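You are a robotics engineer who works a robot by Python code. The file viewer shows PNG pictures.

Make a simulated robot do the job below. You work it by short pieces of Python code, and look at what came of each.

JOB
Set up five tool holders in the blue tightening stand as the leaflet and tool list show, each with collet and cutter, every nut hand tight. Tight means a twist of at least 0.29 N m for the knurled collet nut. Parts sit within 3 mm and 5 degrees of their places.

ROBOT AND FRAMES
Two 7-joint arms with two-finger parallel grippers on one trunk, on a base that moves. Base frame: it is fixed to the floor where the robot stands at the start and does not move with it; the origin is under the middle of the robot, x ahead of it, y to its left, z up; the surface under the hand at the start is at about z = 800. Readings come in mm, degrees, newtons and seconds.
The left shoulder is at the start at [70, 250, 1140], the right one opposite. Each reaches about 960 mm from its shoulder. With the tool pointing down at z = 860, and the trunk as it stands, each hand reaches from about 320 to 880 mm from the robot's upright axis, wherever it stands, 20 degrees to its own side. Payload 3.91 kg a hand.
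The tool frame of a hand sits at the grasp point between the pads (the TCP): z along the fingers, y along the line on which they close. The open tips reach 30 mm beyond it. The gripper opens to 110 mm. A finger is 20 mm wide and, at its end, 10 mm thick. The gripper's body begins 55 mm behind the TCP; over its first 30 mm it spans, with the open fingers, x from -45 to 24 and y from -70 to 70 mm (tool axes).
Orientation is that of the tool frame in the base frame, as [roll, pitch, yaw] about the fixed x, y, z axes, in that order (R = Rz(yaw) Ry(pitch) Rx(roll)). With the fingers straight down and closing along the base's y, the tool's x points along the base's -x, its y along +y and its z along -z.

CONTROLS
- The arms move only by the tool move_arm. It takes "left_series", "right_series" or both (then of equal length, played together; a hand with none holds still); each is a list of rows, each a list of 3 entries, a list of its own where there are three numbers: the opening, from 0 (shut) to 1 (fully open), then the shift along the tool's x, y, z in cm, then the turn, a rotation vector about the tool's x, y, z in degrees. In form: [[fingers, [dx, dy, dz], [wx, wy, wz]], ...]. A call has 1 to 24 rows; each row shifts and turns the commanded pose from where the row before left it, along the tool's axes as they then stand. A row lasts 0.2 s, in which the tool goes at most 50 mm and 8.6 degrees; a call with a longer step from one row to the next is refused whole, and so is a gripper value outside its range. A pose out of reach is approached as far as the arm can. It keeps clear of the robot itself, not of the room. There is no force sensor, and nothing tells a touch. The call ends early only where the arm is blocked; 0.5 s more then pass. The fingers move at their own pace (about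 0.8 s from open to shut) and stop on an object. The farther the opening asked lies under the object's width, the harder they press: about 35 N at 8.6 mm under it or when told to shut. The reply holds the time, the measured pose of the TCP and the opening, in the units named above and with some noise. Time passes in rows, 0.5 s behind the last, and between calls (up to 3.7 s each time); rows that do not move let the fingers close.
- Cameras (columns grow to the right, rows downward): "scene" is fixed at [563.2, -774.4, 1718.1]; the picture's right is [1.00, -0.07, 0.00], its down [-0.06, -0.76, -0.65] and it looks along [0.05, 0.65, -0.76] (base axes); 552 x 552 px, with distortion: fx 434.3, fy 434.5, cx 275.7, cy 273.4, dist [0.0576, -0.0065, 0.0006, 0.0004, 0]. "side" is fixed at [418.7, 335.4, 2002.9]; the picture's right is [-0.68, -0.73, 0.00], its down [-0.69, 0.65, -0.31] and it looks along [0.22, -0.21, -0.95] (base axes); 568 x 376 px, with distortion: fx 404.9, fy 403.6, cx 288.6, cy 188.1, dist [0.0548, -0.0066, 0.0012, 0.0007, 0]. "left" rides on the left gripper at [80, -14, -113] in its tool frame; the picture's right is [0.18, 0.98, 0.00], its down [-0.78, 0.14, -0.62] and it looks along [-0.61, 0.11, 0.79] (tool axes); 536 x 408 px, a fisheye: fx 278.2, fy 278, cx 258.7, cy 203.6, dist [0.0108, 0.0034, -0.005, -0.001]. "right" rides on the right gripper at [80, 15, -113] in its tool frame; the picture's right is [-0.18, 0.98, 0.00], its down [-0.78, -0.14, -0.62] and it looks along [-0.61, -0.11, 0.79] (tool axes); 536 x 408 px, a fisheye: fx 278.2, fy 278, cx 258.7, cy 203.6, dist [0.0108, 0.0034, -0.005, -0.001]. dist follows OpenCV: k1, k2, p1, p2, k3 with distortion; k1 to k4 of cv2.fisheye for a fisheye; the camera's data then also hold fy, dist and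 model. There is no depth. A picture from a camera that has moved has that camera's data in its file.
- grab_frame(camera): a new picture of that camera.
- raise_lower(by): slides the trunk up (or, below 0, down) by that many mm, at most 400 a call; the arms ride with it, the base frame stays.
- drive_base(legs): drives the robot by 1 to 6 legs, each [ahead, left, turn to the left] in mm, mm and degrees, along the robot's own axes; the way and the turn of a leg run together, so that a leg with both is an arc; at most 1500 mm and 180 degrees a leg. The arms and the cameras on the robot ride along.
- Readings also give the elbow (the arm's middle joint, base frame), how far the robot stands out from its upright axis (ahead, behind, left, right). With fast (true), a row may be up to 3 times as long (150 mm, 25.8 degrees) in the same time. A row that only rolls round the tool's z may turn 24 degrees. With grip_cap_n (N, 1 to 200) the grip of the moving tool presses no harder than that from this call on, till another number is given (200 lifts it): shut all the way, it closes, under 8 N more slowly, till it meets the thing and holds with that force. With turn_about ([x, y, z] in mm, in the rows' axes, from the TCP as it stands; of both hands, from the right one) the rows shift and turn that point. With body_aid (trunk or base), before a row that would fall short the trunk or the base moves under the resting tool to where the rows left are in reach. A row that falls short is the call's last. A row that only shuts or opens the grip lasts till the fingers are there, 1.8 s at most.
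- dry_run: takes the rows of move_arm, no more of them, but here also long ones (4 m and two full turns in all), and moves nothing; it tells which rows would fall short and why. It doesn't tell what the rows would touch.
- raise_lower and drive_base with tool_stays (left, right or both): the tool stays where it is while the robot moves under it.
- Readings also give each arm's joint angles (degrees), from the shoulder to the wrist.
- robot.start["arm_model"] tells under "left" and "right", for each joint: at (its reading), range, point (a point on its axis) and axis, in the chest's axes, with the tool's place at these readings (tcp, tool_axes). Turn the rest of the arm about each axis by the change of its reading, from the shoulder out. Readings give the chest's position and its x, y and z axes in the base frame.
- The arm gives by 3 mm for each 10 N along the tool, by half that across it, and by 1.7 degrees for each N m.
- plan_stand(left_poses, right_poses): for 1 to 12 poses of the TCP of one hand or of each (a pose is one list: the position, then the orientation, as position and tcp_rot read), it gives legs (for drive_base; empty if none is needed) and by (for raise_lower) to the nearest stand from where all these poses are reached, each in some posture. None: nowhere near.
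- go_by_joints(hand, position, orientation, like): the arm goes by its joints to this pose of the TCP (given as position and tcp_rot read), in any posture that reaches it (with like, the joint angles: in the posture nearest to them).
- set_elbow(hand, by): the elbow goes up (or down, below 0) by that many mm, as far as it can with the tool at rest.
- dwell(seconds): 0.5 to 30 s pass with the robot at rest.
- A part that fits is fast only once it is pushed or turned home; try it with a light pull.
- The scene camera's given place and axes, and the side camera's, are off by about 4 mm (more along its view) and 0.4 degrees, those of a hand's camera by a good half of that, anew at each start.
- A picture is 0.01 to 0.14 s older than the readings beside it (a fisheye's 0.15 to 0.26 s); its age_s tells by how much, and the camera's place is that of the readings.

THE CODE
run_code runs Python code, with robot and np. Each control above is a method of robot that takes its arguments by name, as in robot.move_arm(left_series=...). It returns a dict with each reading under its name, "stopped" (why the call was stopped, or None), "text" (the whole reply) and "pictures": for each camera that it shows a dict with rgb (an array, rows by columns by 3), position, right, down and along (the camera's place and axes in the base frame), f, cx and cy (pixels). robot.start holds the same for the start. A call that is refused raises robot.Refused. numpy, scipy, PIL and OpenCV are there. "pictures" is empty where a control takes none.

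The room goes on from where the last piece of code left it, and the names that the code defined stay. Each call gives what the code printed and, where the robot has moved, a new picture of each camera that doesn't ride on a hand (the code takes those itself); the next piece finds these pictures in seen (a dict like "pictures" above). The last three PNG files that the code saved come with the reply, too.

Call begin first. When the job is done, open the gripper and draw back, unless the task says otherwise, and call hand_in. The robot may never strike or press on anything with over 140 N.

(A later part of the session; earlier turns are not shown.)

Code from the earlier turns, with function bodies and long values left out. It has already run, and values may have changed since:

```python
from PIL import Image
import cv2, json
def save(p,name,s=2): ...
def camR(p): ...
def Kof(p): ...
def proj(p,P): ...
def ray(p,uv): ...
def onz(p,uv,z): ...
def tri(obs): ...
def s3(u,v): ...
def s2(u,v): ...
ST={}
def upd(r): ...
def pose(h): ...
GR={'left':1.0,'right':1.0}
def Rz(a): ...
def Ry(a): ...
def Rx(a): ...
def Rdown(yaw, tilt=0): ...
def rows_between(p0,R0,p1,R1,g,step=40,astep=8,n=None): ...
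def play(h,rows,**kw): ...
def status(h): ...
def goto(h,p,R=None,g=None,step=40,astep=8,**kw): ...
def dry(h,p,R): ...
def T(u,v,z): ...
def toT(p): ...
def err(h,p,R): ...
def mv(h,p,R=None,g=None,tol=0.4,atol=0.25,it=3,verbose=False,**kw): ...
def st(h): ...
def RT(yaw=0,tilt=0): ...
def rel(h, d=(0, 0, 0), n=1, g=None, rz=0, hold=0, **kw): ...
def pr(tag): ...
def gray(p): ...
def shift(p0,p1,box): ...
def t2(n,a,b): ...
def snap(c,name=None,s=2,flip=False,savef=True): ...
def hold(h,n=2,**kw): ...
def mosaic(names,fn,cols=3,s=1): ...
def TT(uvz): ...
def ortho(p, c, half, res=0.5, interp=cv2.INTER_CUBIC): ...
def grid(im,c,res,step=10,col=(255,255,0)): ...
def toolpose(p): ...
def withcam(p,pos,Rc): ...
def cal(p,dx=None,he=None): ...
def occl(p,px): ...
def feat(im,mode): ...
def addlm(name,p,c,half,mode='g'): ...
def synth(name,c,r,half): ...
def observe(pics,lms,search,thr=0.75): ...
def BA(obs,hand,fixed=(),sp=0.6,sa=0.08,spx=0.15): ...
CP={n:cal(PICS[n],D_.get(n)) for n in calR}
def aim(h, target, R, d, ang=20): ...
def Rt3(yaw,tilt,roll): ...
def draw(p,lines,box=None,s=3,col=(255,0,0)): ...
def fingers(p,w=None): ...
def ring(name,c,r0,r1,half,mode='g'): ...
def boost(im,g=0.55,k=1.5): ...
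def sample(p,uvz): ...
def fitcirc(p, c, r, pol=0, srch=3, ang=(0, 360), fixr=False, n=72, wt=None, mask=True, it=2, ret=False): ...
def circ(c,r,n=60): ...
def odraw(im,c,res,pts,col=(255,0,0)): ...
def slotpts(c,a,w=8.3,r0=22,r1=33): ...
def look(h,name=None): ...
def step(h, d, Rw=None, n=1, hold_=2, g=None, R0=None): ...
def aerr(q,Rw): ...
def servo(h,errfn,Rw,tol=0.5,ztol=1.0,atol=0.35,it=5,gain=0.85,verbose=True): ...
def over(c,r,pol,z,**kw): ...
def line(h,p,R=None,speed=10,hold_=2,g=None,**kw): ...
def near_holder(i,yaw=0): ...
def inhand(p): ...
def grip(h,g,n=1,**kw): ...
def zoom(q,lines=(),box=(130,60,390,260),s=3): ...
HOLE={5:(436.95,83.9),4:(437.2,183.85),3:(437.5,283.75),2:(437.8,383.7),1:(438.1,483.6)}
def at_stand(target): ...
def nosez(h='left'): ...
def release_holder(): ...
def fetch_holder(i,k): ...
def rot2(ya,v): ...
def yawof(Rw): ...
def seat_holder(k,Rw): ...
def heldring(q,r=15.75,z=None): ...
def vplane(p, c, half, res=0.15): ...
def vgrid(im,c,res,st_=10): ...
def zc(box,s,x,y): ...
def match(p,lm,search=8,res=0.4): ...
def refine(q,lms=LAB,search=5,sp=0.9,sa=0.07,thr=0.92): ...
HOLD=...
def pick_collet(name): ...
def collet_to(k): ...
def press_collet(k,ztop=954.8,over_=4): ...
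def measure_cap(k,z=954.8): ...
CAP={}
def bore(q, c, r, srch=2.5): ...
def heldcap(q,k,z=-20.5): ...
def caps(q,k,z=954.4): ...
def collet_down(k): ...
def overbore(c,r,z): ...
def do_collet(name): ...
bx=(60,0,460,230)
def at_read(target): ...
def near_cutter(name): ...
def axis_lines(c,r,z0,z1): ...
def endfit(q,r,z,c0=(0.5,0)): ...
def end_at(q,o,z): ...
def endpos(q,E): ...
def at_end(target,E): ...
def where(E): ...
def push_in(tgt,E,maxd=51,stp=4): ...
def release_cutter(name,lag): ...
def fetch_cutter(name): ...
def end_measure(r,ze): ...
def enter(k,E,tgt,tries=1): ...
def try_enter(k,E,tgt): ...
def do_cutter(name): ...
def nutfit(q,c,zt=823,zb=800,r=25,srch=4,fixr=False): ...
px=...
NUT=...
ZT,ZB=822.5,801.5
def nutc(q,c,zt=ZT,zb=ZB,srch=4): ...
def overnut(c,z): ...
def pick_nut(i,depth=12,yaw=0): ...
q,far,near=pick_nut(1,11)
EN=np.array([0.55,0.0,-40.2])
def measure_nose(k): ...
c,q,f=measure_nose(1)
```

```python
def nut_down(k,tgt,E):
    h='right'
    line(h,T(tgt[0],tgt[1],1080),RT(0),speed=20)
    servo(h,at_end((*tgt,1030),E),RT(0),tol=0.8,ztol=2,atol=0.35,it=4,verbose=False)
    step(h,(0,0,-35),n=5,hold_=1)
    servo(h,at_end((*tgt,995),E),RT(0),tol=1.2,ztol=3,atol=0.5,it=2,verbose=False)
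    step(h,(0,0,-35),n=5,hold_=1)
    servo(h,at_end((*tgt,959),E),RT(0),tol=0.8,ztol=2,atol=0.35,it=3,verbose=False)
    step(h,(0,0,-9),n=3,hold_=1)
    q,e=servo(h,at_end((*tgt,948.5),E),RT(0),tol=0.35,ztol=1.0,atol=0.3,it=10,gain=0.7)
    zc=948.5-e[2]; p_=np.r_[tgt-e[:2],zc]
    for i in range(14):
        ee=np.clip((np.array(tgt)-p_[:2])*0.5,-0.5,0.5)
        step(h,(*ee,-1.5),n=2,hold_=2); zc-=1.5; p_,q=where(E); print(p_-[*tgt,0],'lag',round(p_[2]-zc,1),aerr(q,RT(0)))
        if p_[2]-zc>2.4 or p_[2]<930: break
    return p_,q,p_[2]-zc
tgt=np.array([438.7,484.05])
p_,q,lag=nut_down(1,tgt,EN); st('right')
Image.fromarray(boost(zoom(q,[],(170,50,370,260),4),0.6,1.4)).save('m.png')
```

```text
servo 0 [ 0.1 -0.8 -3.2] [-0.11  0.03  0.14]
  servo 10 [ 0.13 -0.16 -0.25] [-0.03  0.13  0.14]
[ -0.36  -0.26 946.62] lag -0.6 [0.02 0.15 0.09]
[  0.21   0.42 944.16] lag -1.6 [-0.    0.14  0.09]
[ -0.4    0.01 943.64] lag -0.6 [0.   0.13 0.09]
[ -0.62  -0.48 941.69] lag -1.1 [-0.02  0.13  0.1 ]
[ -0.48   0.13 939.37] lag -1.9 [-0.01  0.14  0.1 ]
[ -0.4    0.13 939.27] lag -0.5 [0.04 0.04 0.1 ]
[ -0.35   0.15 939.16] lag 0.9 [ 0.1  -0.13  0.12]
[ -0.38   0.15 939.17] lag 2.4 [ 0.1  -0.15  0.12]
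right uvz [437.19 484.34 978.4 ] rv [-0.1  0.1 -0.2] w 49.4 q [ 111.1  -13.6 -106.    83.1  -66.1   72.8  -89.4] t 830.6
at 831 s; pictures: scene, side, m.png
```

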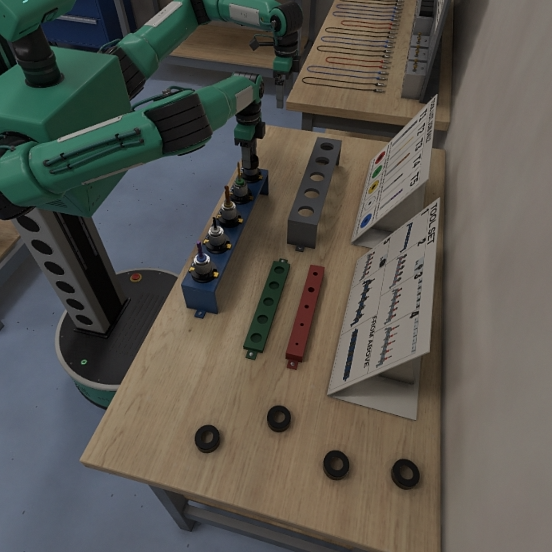

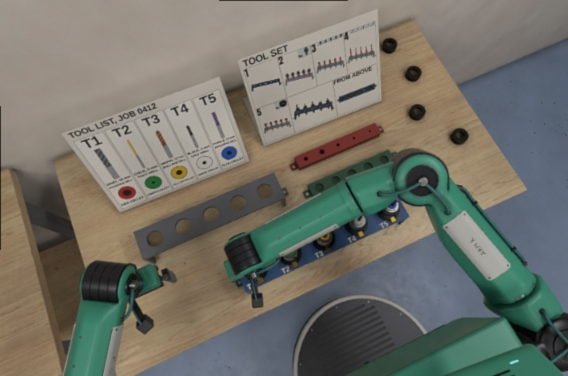

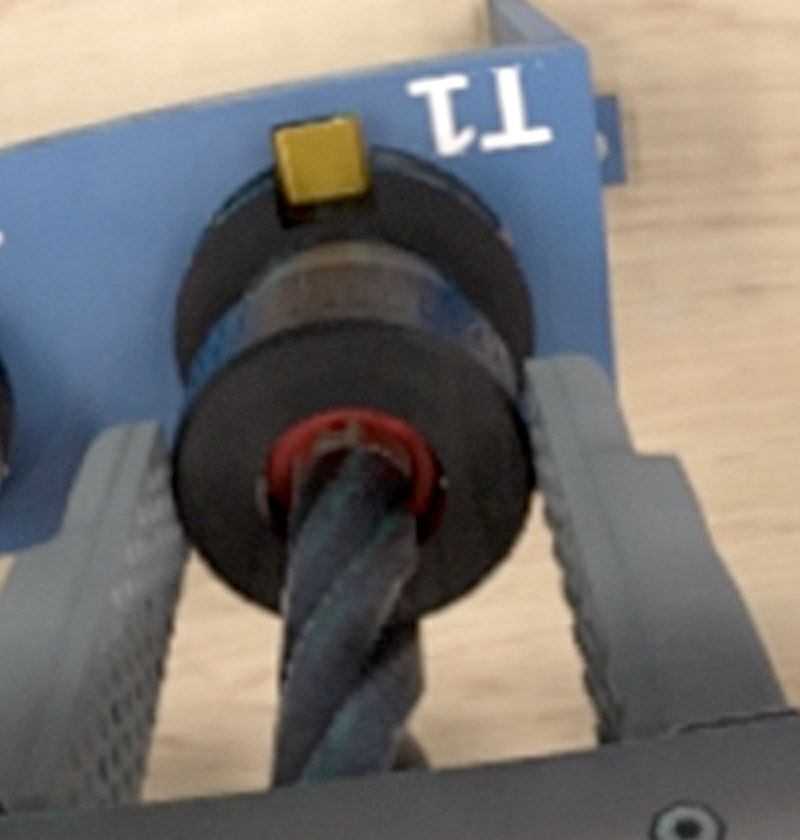

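```python
def yaw_now(h='right',near=0):
    R=pose(h)[1]; M=R@RT(0).T; y=np.degrees(np.arctan2(M[1,0]-M[0,1],M[0,0]+M[1,1]))
    return y+360*round((near-y)/360)
def roll(a,dz=0,per=10,hold_=2,d=(0,0)):
    h='right'; n=max(1,int(np.ceil(abs(a)/per))); R0=pose(h)[1]; rows=[]
    for i in range(n):
        v=(R0@Rz(a*i/n)).T@T(d[0]/n,d[1]/n,dz/n)/10
        rows.append([GR[h],[float(x) for x in v],[0,0,float(a/n)]])
    return play(h,rows+[[GR[h],[0,0,0],[0,0,0]]]*hold_)
YC=yaw_now()
def turn(a,dz=0,per=10,d=(0,0),show=True):
    global YC
    r=roll(a,dz,per,d=d); YC-=a
    q=refine(look('right')); y=yaw_now(near=YC); t=toT(q['tcp']); tilt=toT(q['R'][:,2])[:2]*57.3
    if show: print('yaw',round(YC,1),'lag',round(y-YC,2),'tcp',t-[*tgt,0],'n',q['nobs'],'tilt',tilt,'w',ST['right_grip_width'],'q7',ST['right_joint angles'][6],r['stopped'])
    return y-YC,t,q
for i in range(12):
    lag,t,q=turn(20,dz=-0.08)
    if lag>1.2: break
Image.fromarray(boost(zoom(q,[],(170,50,370,260),4),0.6,1.4)).save('m.png')
```

```text
yaw -20.2 lag 0.4 tcp [ -0.48   0.45 979.29] n 3 tilt [-0.48  0.06] w 49.4 q7 -70.8 None
yaw -40.2 lag 0.6 tcp [ -0.53   0.65 979.51] n 2 tilt [-0.3   0.09] w 49.4 q7 -51.9 None
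yaw -60.2 lag 0.4 tcp [ -0.47   0.69 979.57] n 1 tilt [-0.32  0.12] w 49.4 q7 -33.4 None
yaw -80.2 lag 0.4 tcp [ -0.28   0.89 979.66] n 1 tilt [-0.18 -0.01] w 49.4 q7 -14.9 None
yaw -100.2 lag 0.5 tcp [  0.1    0.59 979.68] n 1 tilt [-0.13  0.13] w 49.4 q7 4.6 None
yaw -120.2 lag 0.7 tcp [  0.94   0.7  979.96] n 1 tilt [-0.24  0.05] w 49.4 q7 24.2 None
yaw -140.2 lag 0.3 tcp [  1.42  -0.96 979.24] n 0 tilt [-0.28  0.05] w 49.4 q7 44.6 None
yaw -160.2 lag 0.6 tcp [  0.58  -0.76 979.71] n 0 tilt [-0.34  0.1 ] w 49.4 q7 63.9 None
yaw -180.2 lag 0.3 tcp [  1.99  -0.55 978.45] n 2 tilt [-0.2   0.25] w 49.4 q7 84.3 None
yaw -200.2 lag 0.3 tcp [  1.61  -0.69 978.23] n 2 tilt [0.13 0.16] w 49.4 q7 104.4 None
yaw -220.2 lag 0.1 tcp [  1.77  -0.93 978.3 ] n 1 tilt [ 0.25 -0.09] w 49.4 q7 124.3 None
yaw -240.2 lag 0.3 tcp [  1.5   -1.34 978.35] n 1 tilt [0.14 0.07] w 49.4 q7 144.1 None
at 841 s; pictures: scene, side, m.png
```

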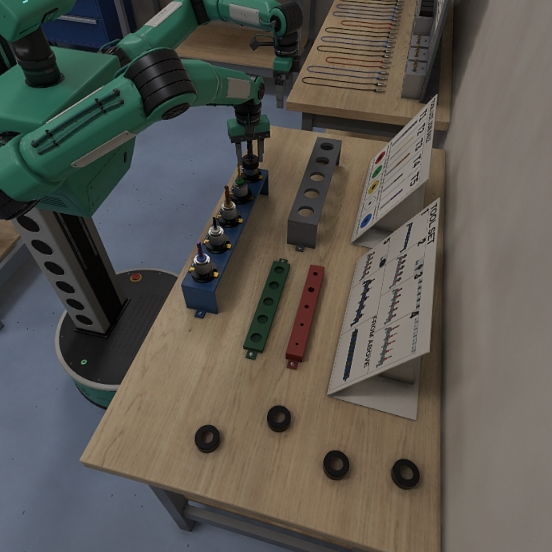

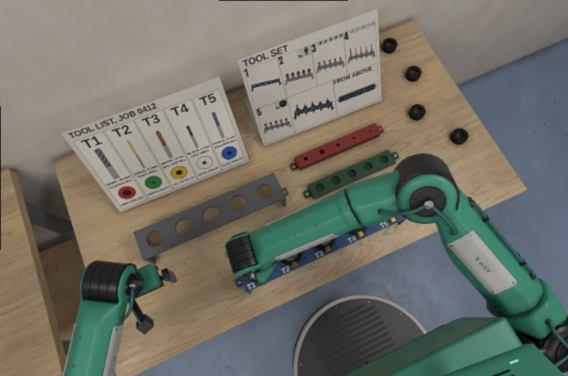

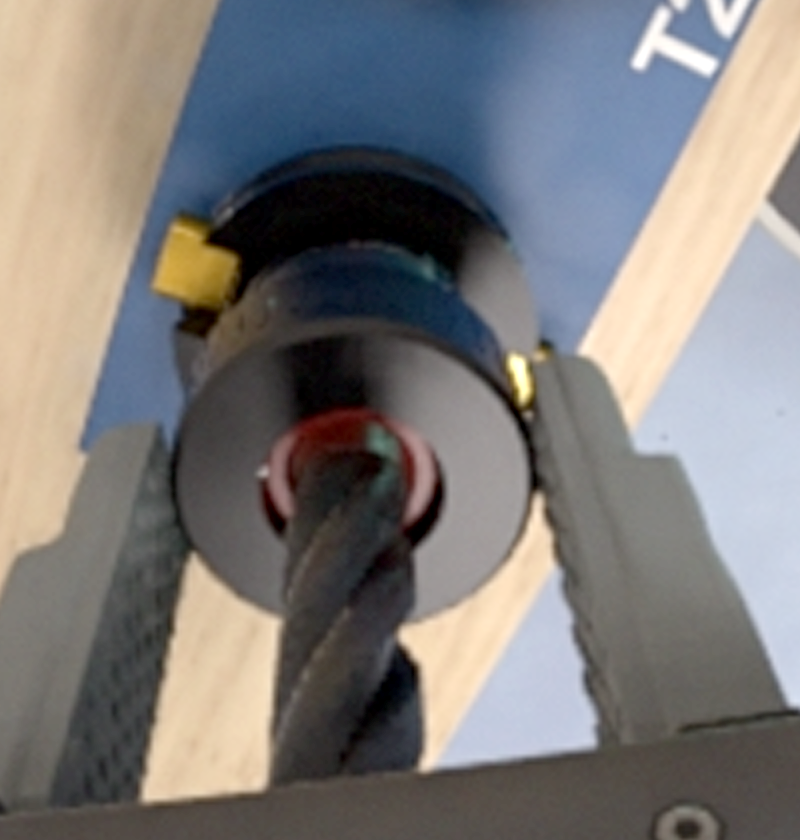

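```python
def regrip(z,y0=40,unload=3.0,per=20):
    global YC
    h='right'
    step(h,(0,0,unload),hold_=1); grip(h,64/110); hold(h,1)
    y=yaw_now(near=YC); roll(y-y0,per=per,hold_=2)
    q,e=servo(h,at_stand((*tgt,z)),RT(y0),tol=0.45,ztol=0.8,atol=0.3,it=8,gain=0.75)
    q=refine(q); im=boost(zoom(q,[],(170,50,370,260),3),0.6,1.4)
    grip(h,0,2,grip_cap_n=200); hold(h,2); YC=yaw_now(near=y0)
    q=refine(look(h)); print('gripped',toT(q['tcp'])-[*tgt,0],YC,ST['right_grip_width'],ST['right_joint angles'])
    return im
imA=regrip(977)
step('right',(0,0,-1.5),hold_=0)
for i in range(14):
    lag,t,q=turn(20,dz=-0.083)
    if lag>1.2 or ST['right_joint angles'][6]>150: break
mosaic([imA,boost(zoom(q,[],(170,50,370,260),3),0.6,1.4)],'m.png',2)
```

```text
servo 0 [-0.62  0.26 -2.08] [ 0.2  -0.35 -0.01]
  servo 1 [ 0.23 -0.02  0.65] [0.07 0.01 0.02]
gripped [  0.21  -0.07 976.51] 40.1 49.1 [98.0, -11.4, -93.6, 83.2, -81.7, 85.8, -125.6]
yaw 20.1 lag -0.2 tcp [  0.19  -0.   976.13] n 3 tilt [ 0.27 -0.06] w 49.0 q7 -105.4 None
yaw 0.1 lag -0.2 tcp [  0.16  -0.07 976.05] n 3 tilt [ 0.29 -0.12] w 49.0 q7 -85.7 None
yaw -19.9 lag -0.1 tcp [  0.22  -0.05 975.92] n 3 tilt [ 0.25 -0.22] w 49.0 q7 -66.1 None
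yaw -39.9 lag -0.1 tcp [  0.34  -0.21 976.03] n 2 tilt [-0.08 -0.08] w 49.0 q7 -46.4 None
yaw -59.9 lag -0.3 tcp [  0.01  -0.37 976.6 ] n 1 tilt [-0.16 -0.06] w 49.0 q7 -26.4 None
yaw -79.9 lag -0.2 tcp [ -0.07  -0.55 976.23] n 1 tilt [-0.11 -0.03] w 49.0 q7 -7.1 None
yaw -99.9 lag -0.2 tcp [  0.16  -0.65 976.39] n 1 tilt [-0.19  0.07] w 49.0 q7 12.6 None
yaw -119.9 lag -0.2 tcp [  0.17  -0.53 976.28] n 1 tilt [-0.09  0.05] w 49.0 q7 32.2 None
yaw -139.9 lag -0.1 tcp [  0.01  -0.73 975.28] n 0 tilt [-0.02  0.06] w 49.0 q7 51.4 None
yaw -159.9 lag -0.2 tcp [ -0.06  -0.16 975.66] n 0 tilt [0.01 0.14] w 49.0 q7 70.8 None
yaw -179.9 lag 0.1 tcp [  0.32  -0.75 974.68] n 1 tilt [-0.11  0.09] w 49.0 q7 89.5 None
yaw -199.9 lag 0.0 tcp [  0.48  -0.59 974.76] n 2 tilt [-0.06  0.16] w 49.0 q7 108.5 None
yaw -219.9 lag -0.1 tcp [  0.58  -0.57 974.91] n 1 tilt [-0.09  0.23] w 49.0 q7 127.3 None
yaw -239.9 lag -0.1 tcp [ -0.09  -0.16 974.78] n 1 tilt [0.1  0.01] w 49.0 q7 145.7 None
at 862 s; pictures: scene, side, m.png
```

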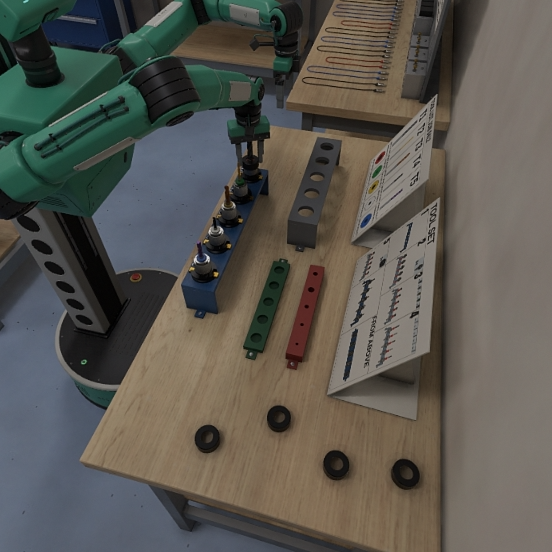

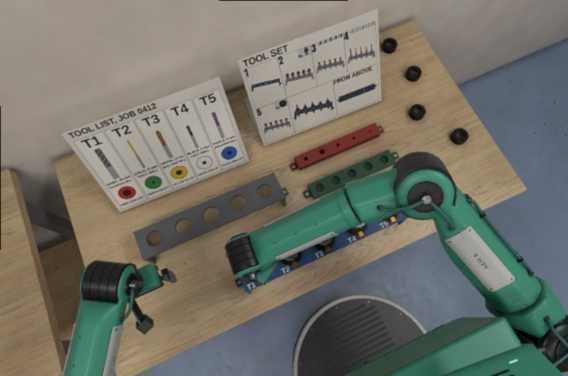

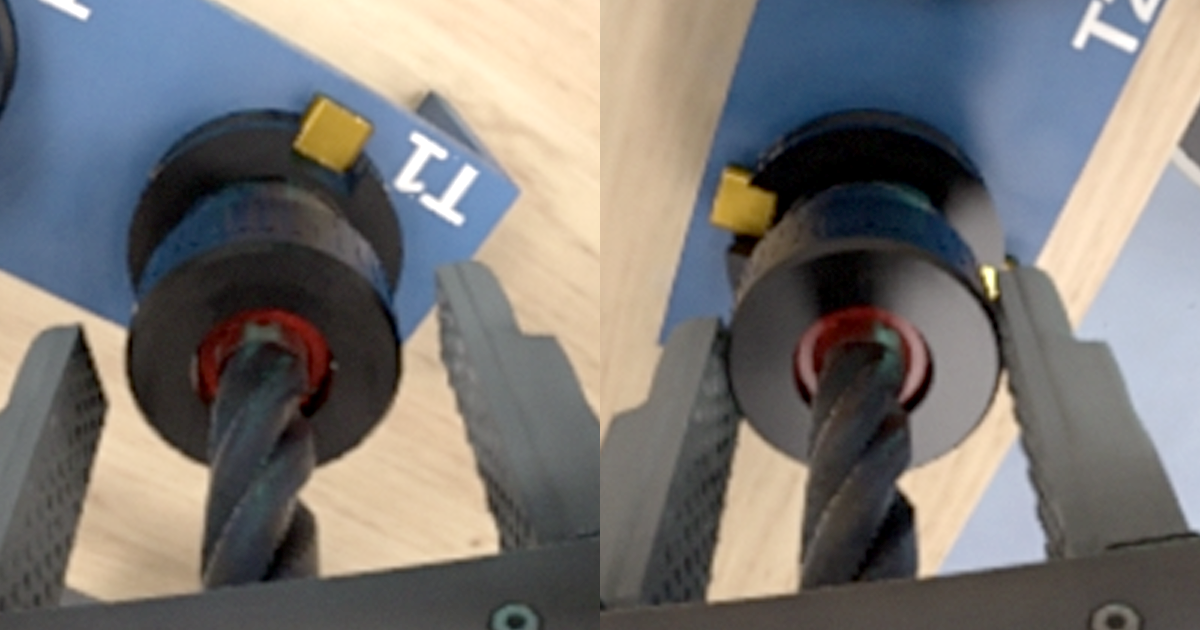

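```python
def stroke(z,unload=1.5,inc=20,thr=0.8):
    im=regrip(z,unload=unload); step('right',(0,0,-1.0),hold_=0); out=[]
    for i in range(int(290/inc)):
        lag,t,q=turn(inc,dz=-1.5*inc/360,show=False); out.append((round(YC),round(float(lag),1),round(float(t[2]),1)))
        if lag>thr or ST['right_joint angles'][6]>150: break
    print(out,'w',ST['right_grip_width'],t-[*tgt,0])
    return lag,[im,boost(zoom(q,[],(170,50,370,260),3),0.6,1.4)]
lag,ims=stroke(976,inc=10)
mosaic(ims,'m.png',2)
```

```text
servo 0 [ 1.08 -0.21 -0.6 ] [ 0.    0.3  -0.04]
  servo 4 [ 0.02 -0.02  0.2 ] [0.08 0.17 0.02]
gripped [  0.43   0.29 975.2 ] 40.00017453314673 48.8 [97.8, -11.3, -93.4, 83.4, -82.0, 85.7, -125.5]
[(30, -0.0, 975.0), (20, -0.0, 974.9), (10, 0.0, 974.9), (0, 0.1, 974.6), (-10, -0.4, 974.8), (-20, -0.0, 974.6), (-30, -0.0, 974.7), (-40, -0.1, 974.9), (-50, -0.1, 975.1), (-60, -0.1, 975.1), (-70, -0.2, 974.5), (-80, -0.0, 974.7), (-90, 0.1, 974.6), (-100, 0.0, 975.2), (-110, -0.0, 974.8), (-120, 0.2, 974.5), (-130, 0.2, 974.7), (-140, -0.1, 974.5), (-150, 0.1, 974.2), (-160, -0.1, 974.5), (-170, -0.0, 973.9), (-180, 0.0, 973.7), (-190, 0.1, 973.6), (-200, 0.2, 973.2), (-210, 0.1, 973.6), (-220, 0.2, 973.7), (-230, -0.1, 973.2), (-240, 0.1, 973.2), (-250, 0.1, 973.3)] w 49.0 [ -0.08   0.19 973.35]
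at 892 s; pictures: scene, side, m.png
```

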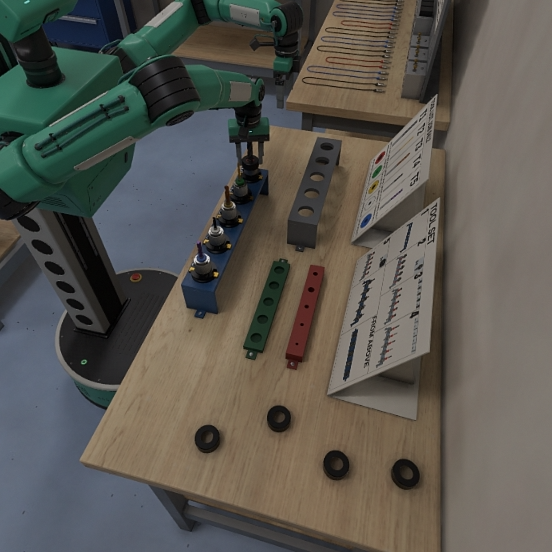

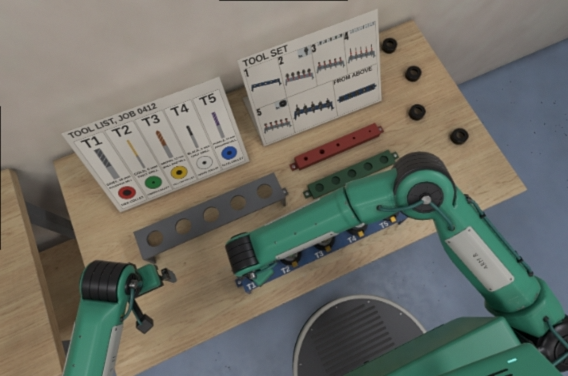

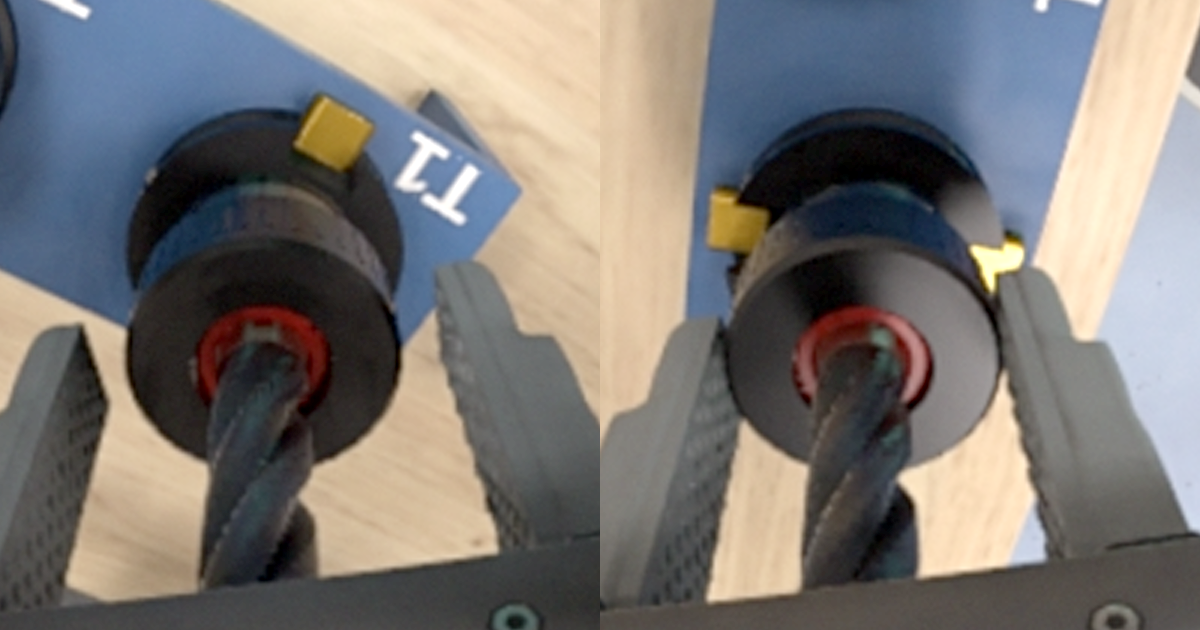

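```python
lag,ims=stroke(974.5,inc=10)
mosaic(ims,'m.png',2)
```

```text
servo 0 [-0.06  0.02 -2.26] [ 0.03 -0.09 -0.01]
  servo 8 [0.4  0.34 0.98] [-0.33  0.01 -0.26]
gripped [ -0.02  -0.22 973.65] 40.200261800052374 48.8 [97.1, -11.3, -93.3, 83.5, -82.6, 85.8, -125.7]
[(30, -0.1, 973.5), (20, 0.4, 973.4), (10, -0.1, 973.4), (0, -0.2, 973.3), (-10, -0.0, 973.1), (-20, -0.1, 973.0), (-30, -0.0, 973.1), (-40, -0.0, 973.4), (-50, 0.2, 972.8), (-60, 0.2, 973.1), (-70, -0.1, 973.4), (-80, -0.1, 973.0), (-90, 0.1, 972.9), (-100, 0.1, 972.7), (-110, 0.1, 972.7), (-120, -0.0, 972.5), (-130, -0.2, 973.2), (-140, 0.1, 972.9), (-150, 0.1, 972.7), (-160, -0.0, 972.9), (-170, 0.2, 972.6), (-180, -0.0, 972.3), (-190, 0.1, 972.2), (-200, 0.2, 972.1), (-210, 0.4, 972.2), (-220, 0.1, 972.3), (-230, 0.1, 972.6), (-240, 0.3, 972.2), (-250, 0.3, 972.8)] w 48.8 [  1.27  -0.65 972.84]
at 927 s; pictures: scene, side, m.png
```

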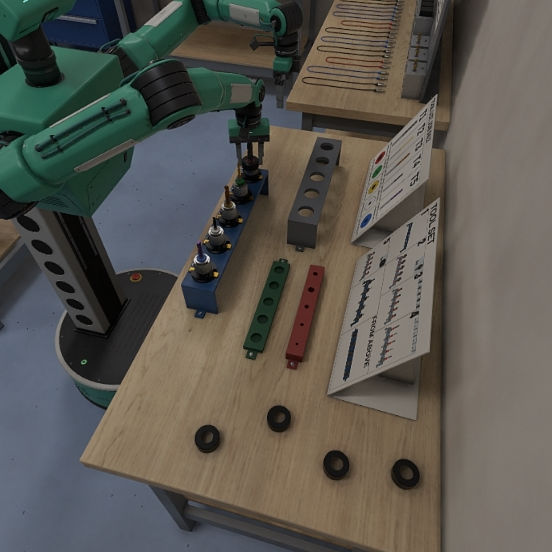

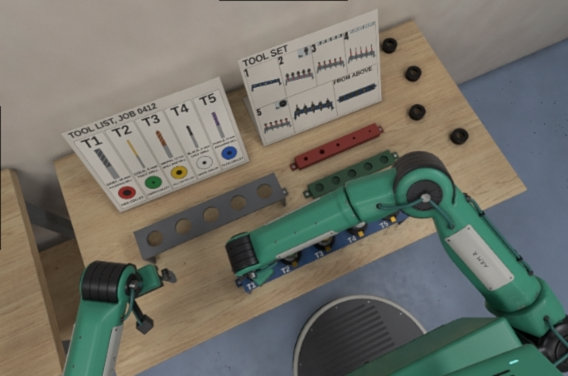

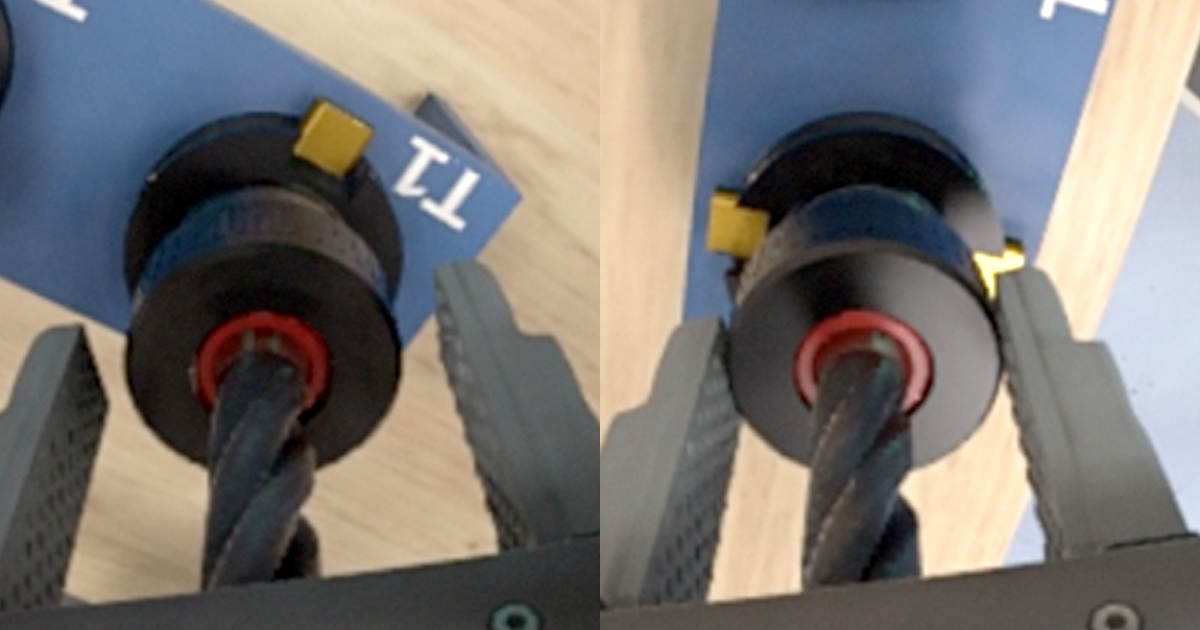

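```python
lag,ims=stroke(973.5,inc=6,thr=0.9)
mosaic(ims,'m.png',2)
```

```text
servo 0 [ 0.22 -0.23 -0.77] [-0.27 -0.25 -0.13]
gripped [  0.01  -0.14 974.12] 39.999214598247924 49.1 [97.0, -11.4, -93.5, 83.2, -82.4, 85.8, -125.6]
[(34, 0.1, 973.7), (28, 0.1, 973.8), (22, 0.3, 973.9), (16, 0.2, 973.9), (10, 0.2, 973.8), (4, 0.2, 973.6), (-2, 0.2, 973.6), (-8, 0.1, 973.6), (-14, 0.1, 973.5), (-20, 0.1, 973.3), (-26, 0.1, 973.6), (-32, 0.1, 973.7), (-38, -0.1, 973.6), (-44, 0.0, 973.8), (-50, 0.0, 974.6), (-56, -0.2, 974.9), (-62, -0.1, 973.5), (-68, 0.3, 973.5), (-74, 0.1, 972.9), (-80, 0.1, 973.6), (-86, 0.0, 973.3), (-92, 0.2, 972.9), (-98, 0.2, 973.7), (-104, 0.1, 973.6), (-110, -0.1, 973.0), (-116, -0.2, 973.2), (-122, 0.1, 972.8), (-128, -0.1, 973.2), (-134, -0.1, 973.4), (-140, 0.1, 973.2), (-146, -0.1, 972.9), (-152, -0.1, 973.3), (-158, 0.0, 973.1), (-164, -0.2, 973.4), (-170, 0.0, 973.3), (-176, -0.1, 972.6), (-182, 0.0, 972.5), (-188, 0.0, 972.7), (-194, -0.2, 972.7), (-200, -0.1, 972.7), (-206, 0.0, 972.3), (-212, -0.1, 972.5), (-218, 0.0, 973.3), (-224, -0.3, 972.7), (-230, -0.2, 972.2), (-236, -0.2, 972.4), (-242, -0.1, 972.8), (-248, 0.0, 972.8)] w 49.1 [  0.41  -0.43 972.75]
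at 969 s; pictures: scene, side, m.png
```

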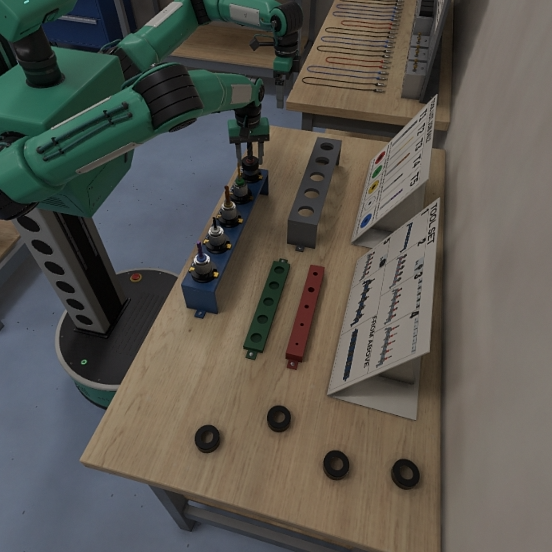

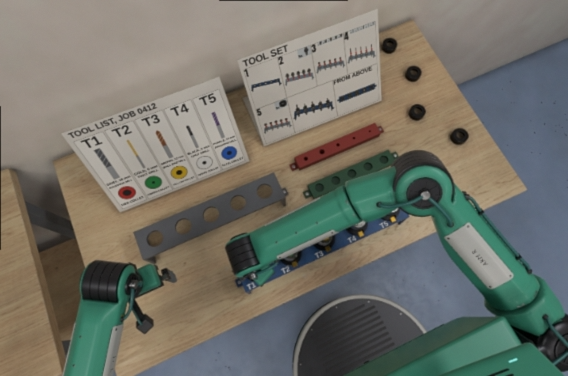

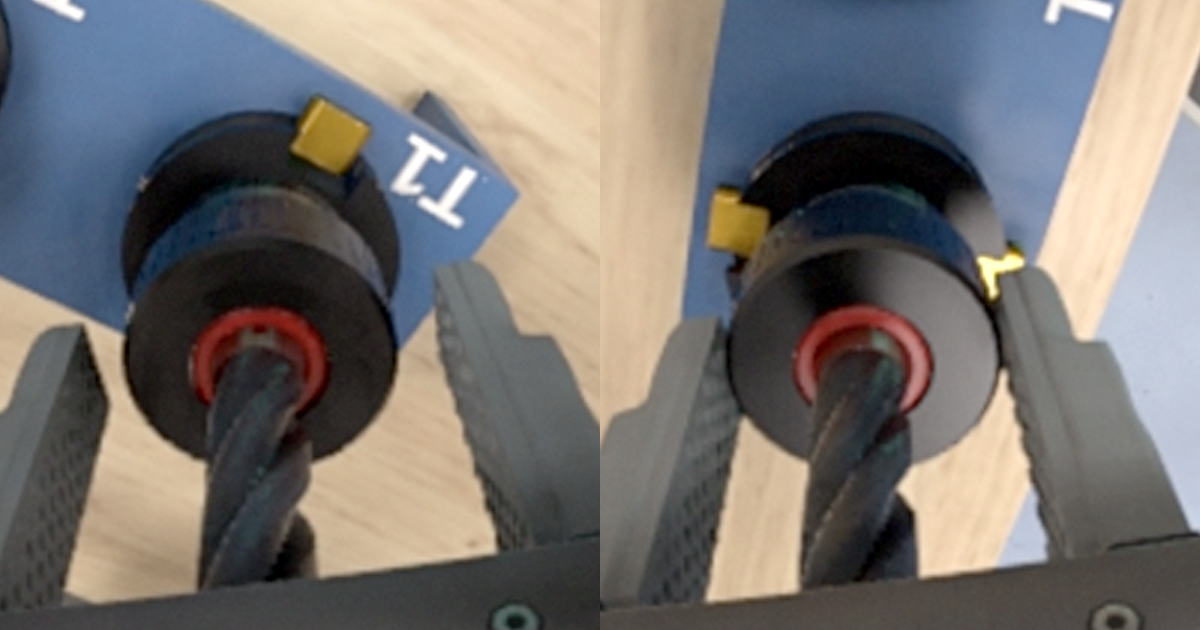

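```python
lag,ims=stroke(972.5,inc=8,thr=0.9)
mosaic(ims,'m.png',2)
```

```text
servo 0 [ 0.24 -0.23 -2.56] [-0.15 -0.33  0.19]
  servo 2 [ 0.19 -0.22 -0.13] [-0.17 -0.13 -0.  ]
gripped [  0.1   -0.08 972.84] 40.00034906655929 49.4 [98.0, -11.4, -93.5, 83.5, -81.9, 85.5, -125.4]
[(32, 0.3, 972.5), (24, 0.1, 972.3), (16, 0.1, 972.4), (8, 0.2, 972.3), (0, 0.3, 972.2), (-8, 0.2, 972.3), (-16, 0.3, 972.1), (-24, 0.4, 972.2), (-32, 0.2, 972.6), (-40, 0.4, 972.7), (-48, 0.7, 972.7), (-56, 1.0, 973.2)] w 49.4 [  0.14  -0.57 973.23]
at 985 s; pictures: scene, side, m.png
```

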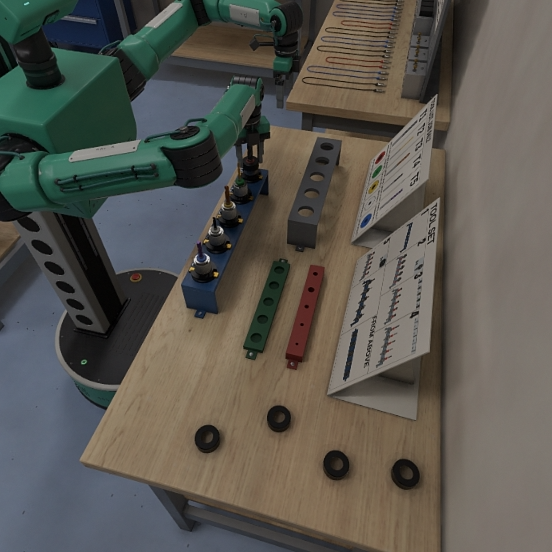

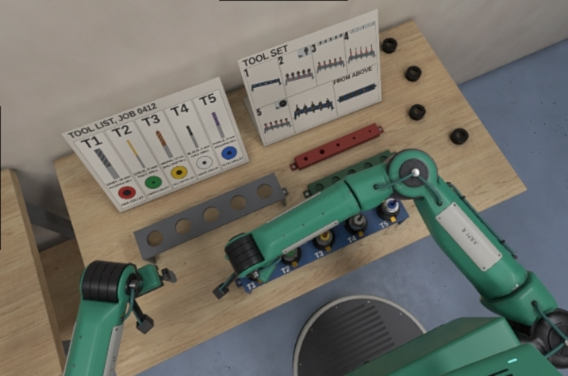

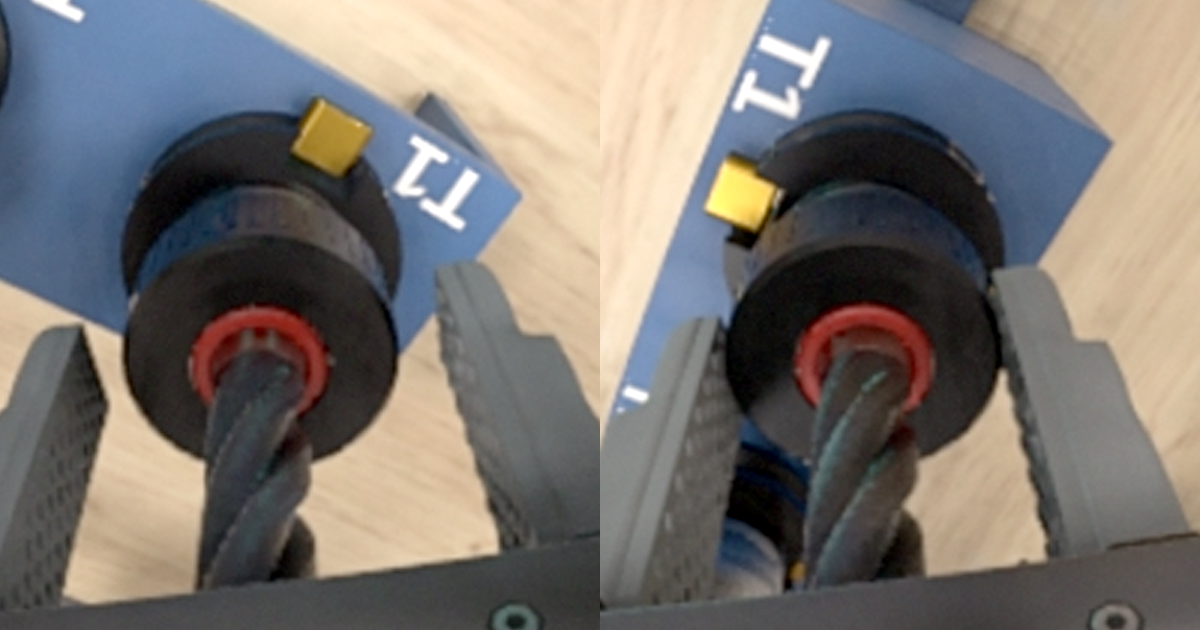

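```python
for i in range(8):
    lag,t,q=turn(4)
    if lag>1.7: break
Image.fromarray(boost(zoom(q,[],(170,50,370,260),4),0.6,1.4)).save('m.png')
```

```text
yaw -60.0 lag 1.1 tcp [  0.25  -0.5  973.14] n 1 tilt [ 0.09 -0.06] w 49.4 q7 -27.3 None
yaw -64.0 lag 1.0 tcp [  0.19  -0.54 972.83] n 1 tilt [ 0.14 -0.25] w 49.4 q7 -23.2 None
yaw -68.0 lag 1.1 tcp [ -0.02   0.05 973.21] n 1 tilt [ 0.12 -0.28] w 49.5 q7 -19.4 None
yaw -72.0 lag 0.7 tcp [ -0.01  -0.42 972.59] n 1 tilt [ 0.   -0.12] w 49.1 q7 -15.1 None
yaw -76.0 lag 0.5 tcp [ -0.    -0.77 972.41] n 1 tilt [-0.03 -0.19] w 49.3 q7 -11.1 None
yaw -80.0 lag 0.8 tcp [  0.13   0.2  972.41] n 1 tilt [ 0.05 -0.29] w 49.3 q7 -7.2 None
yaw -84.0 lag 1.2 tcp [  0.19   0.24 971.69] n 2 tilt [ 0.01 -0.36] w 49.3 q7 -3.7 None
yaw -88.0 lag 0.9 tcp [  0.3    0.39 971.84] n 2 tilt [-0.23 -0.15] w 49.4 q7 0.3 None
at 991 s; pictures: scene, side, m.png
```

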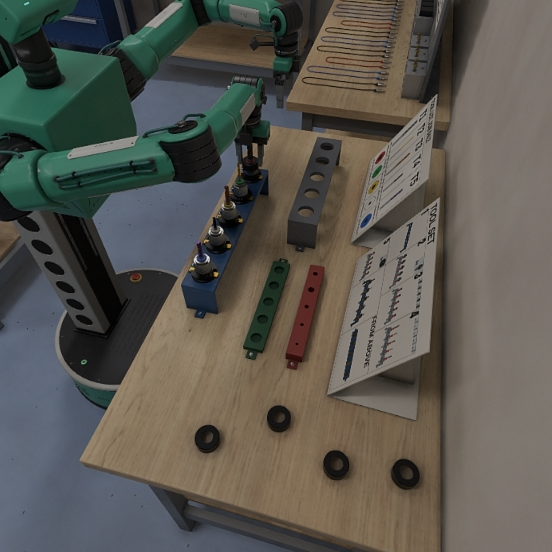

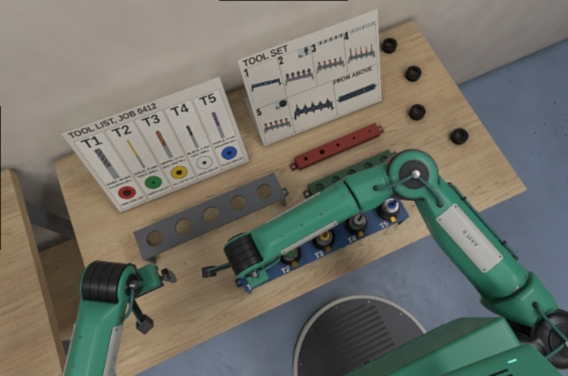

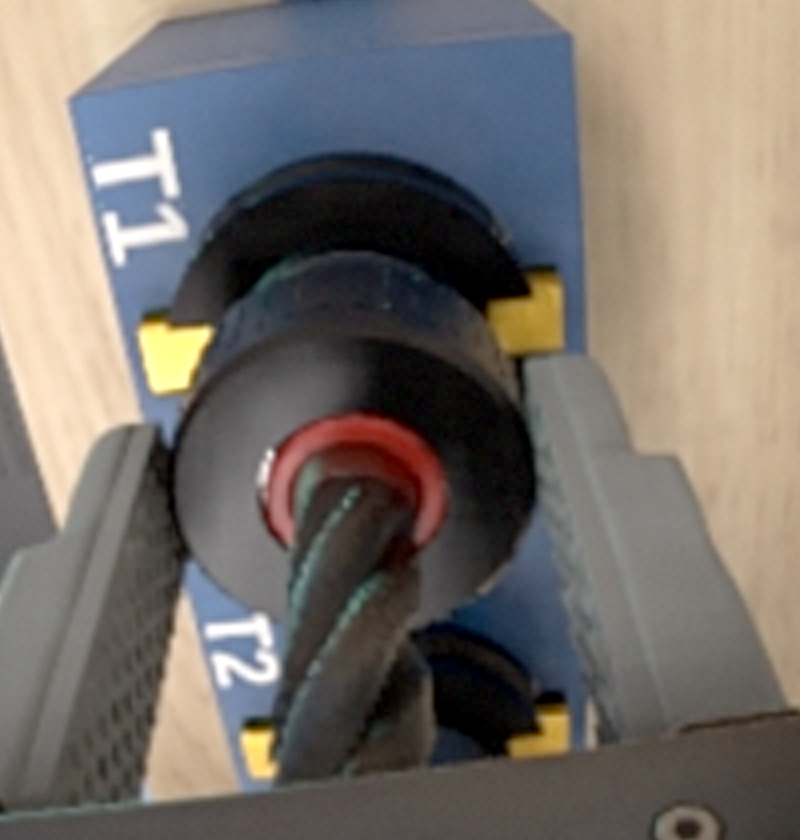

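```python
def unwrap(q,a0=120,a1=240):
    qi=inhand(q); th=np.radians(np.arange(a0,a1,0.25)); zz=np.arange(-20.5,-39,-0.11)
    P=np.stack([np.cos(th)[None,:]*25+0*zz[:,None],np.sin(th)[None,:]*25+0*zz[:,None],zz[:,None]+0*th[None,:]],-1)
    I,_=sample(qi,P); g=np.log(I.mean(2)+8); g=cv2.GaussianBlur(g,(0,0),2)-cv2.GaussianBlur(g,(0,0),14); return g
def avg_look(n=6):
    qs=[look('right') for i in range(n)]; q=dict(qs[-1]); q['rgb']=np.mean([np.asarray(x['rgb'],float) for x in qs],0); return q
seq=[unwrap(avg_look())]
for i in range(5):
    lag,t,q=turn(3); seq.append(unwrap(avg_look()))
M=np.vstack([np.vstack([s,np.full((4,s.shape[1]),1.)]) for s in seq]); Image.fromarray(np.clip(128+M*900,0,255).astype(np.uint8)).resize((960,M.shape[0])).save('m.png')
```

```text
yaw -91.0 lag 1.3 tcp [ -0.03   0.16 971.35] n 1 tilt [ 0.05 -0.19] w 49.4 q7 3.0 None
yaw -94.0 lag 1.1 tcp [  0.5    1.46 972.5 ] n 1 tilt [-0.15 -0.16] w 49.4 q7 6.1 None
yaw -97.0 lag 0.8 tcp [ -0.02  -0.03 971.19] n 1 tilt [-0.01 -0.16] w 49.4 q7 9.3 None
yaw -100.0 lag 0.9 tcp [ -0.2   -0.22 970.91] n 1 tilt [-0.17 -0.22] w 49.2 q7 12.2 None
yaw -103.0 lag 0.8 tcp [  0.03  -0.06 971.11] n 1 tilt [-0.01 -0.1 ] w 49.4 q7 15.4 None
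at 995 s; pictures: scene, side, m.png
```

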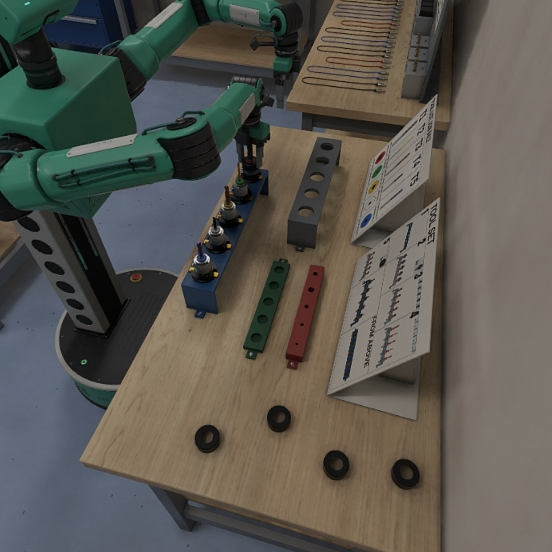

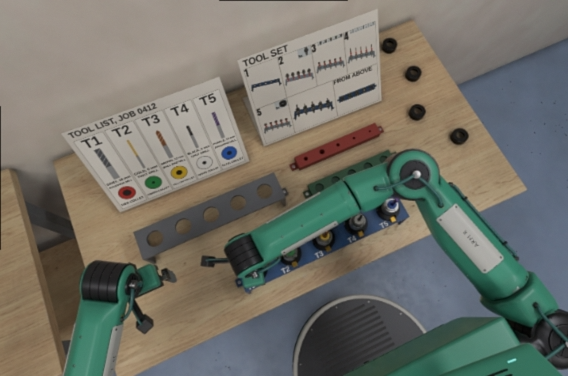

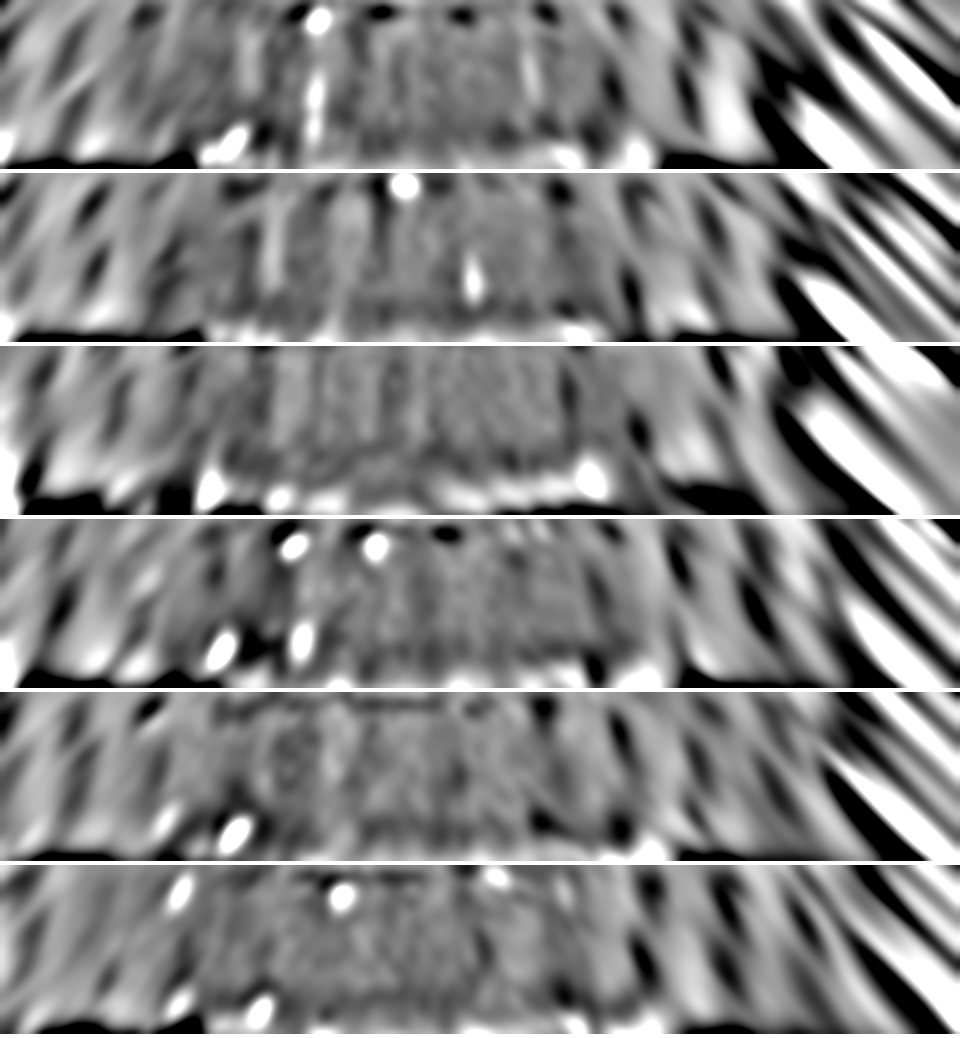

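```python
def leave_nut():
    h='right'; roll(-0.6,hold_=0); grip(h,66/110); hold(h,1)
    p=toT(pose(h)[0]); step(h,(0,0,1085-p[2]),n=7,hold_=0)
    y=yaw_now(near=YC); roll(y,per=20,hold_=1); st(h)
leave_nut()
def bring_nut(i,k,depth=13):
    global tgt,YC,EN
    h='right'
    goto(h,T(560,toT(pose(h)[0])[1],1085),RT(0)); goto(h,T(*NUT[i],1040),RT(0))
    q,far,near=pick_nut(i,depth)
    return carry_nut(k,far,near)
def carry_nut(k,far,near):
    global tgt,YC,EN
    EN=np.array([0.4*far[0][0]+0.6*near[0][0],(far[0][1]+near[0][1])/2,near[0][2]]); print('EN',EN)
    if np.hypot(*EN[:2])>2: raise Exception('nut off')
    c,q,f=measure_nose(k); tgt=c+[0.1,0.05]
    if np.hypot(*(tgt-HOLE[k]))>1.8: raise Exception('nose off')
    p_,q,lag=nut_down(k,tgt,EN); YC=yaw_now(); st('right')
    return p_,q,lag
p_,q,lag=bring_nut(2,2)
Image.fromarray(boost(zoom(q,[],(170,50,370,260),3),0.6,1.4)).save('m.png')
```

```text
right uvz [ 439.16  482.26 1084.2 ] rv [-0.1 -0.1  0.3] w 66.0 q [104.3 -11.5 -84.2  80.  -77.   95.1 -87.1] t 999.3
  servo 0 [-0.53  0.47  0.58] [ 0.04 -0.17 -0.25]
  servo 7 [-0.7  -0.46  0.15] [0.24 0.12 0.11]
w 49.8 [ 699.21 -190.93  839.05]
held (array([ -0.62,   0.01, -16.7 ]), 24.7, 0.09428481633396757, 72) (array([ -0.1 ,  -0.05, -37.7 ]), 25.0, 0.0929894415529322, 72)
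EN [ -0.31  -0.02 -37.7 ]
nose 2 1 (array([438.18, 383.85, 944.3 ]), np.float64(20.212849731784967), 0.11232273556845662, 93) flange (array([438.48, 383.86, 908.6 ]), np.float64(31.620395406926534), 0.09268487711342921, 98) cap was [437.67 383.86 954.08]
  servo 0 [-0.12  0.18 -3.31] [ 0.04  0.1  -0.29]
  servo 10 [ 0.03 -0.41 -0.31] [0.11 0.01 0.03]
[ -0.37  -0.61 947.13] lag -0.2 [ 0.05  0.   -0.01]
[  0.27   0.49 945.19] lag -0.6 [0.1  0.01 0.03]
[  0.59   0.28 943.84] lag -0.5 [0.1  0.02 0.03]
[ -0.15  -0.21 942.41] lag -0.4 [0.1  0.01 0.02]
[  0.04   0.55 940.76] lag -0.6 [ 0.26 -0.03  0.03]
[ -0.03   0.39 939.43] lag -0.4 [0.28 0.02 0.01]
[ -0.09   0.17 938.46] lag 0.1 [0.2  0.04 0.01]
[ -0.09   0.16 938.45] lag 1.6 [0.2  0.03 0.01]
[ -0.09   0.16 938.44] lag 3.1 [0.19 0.03 0.01]
right uvz [438.39 383.81 976.5 ] rv [-0.2 -0.   0.1] w 49.8 q [ 97.2   2.8 -92.9  99.4 -83.5  86.5 -83.4] t 1049.0
at 1049 s; pictures: scene, side, m.png
```

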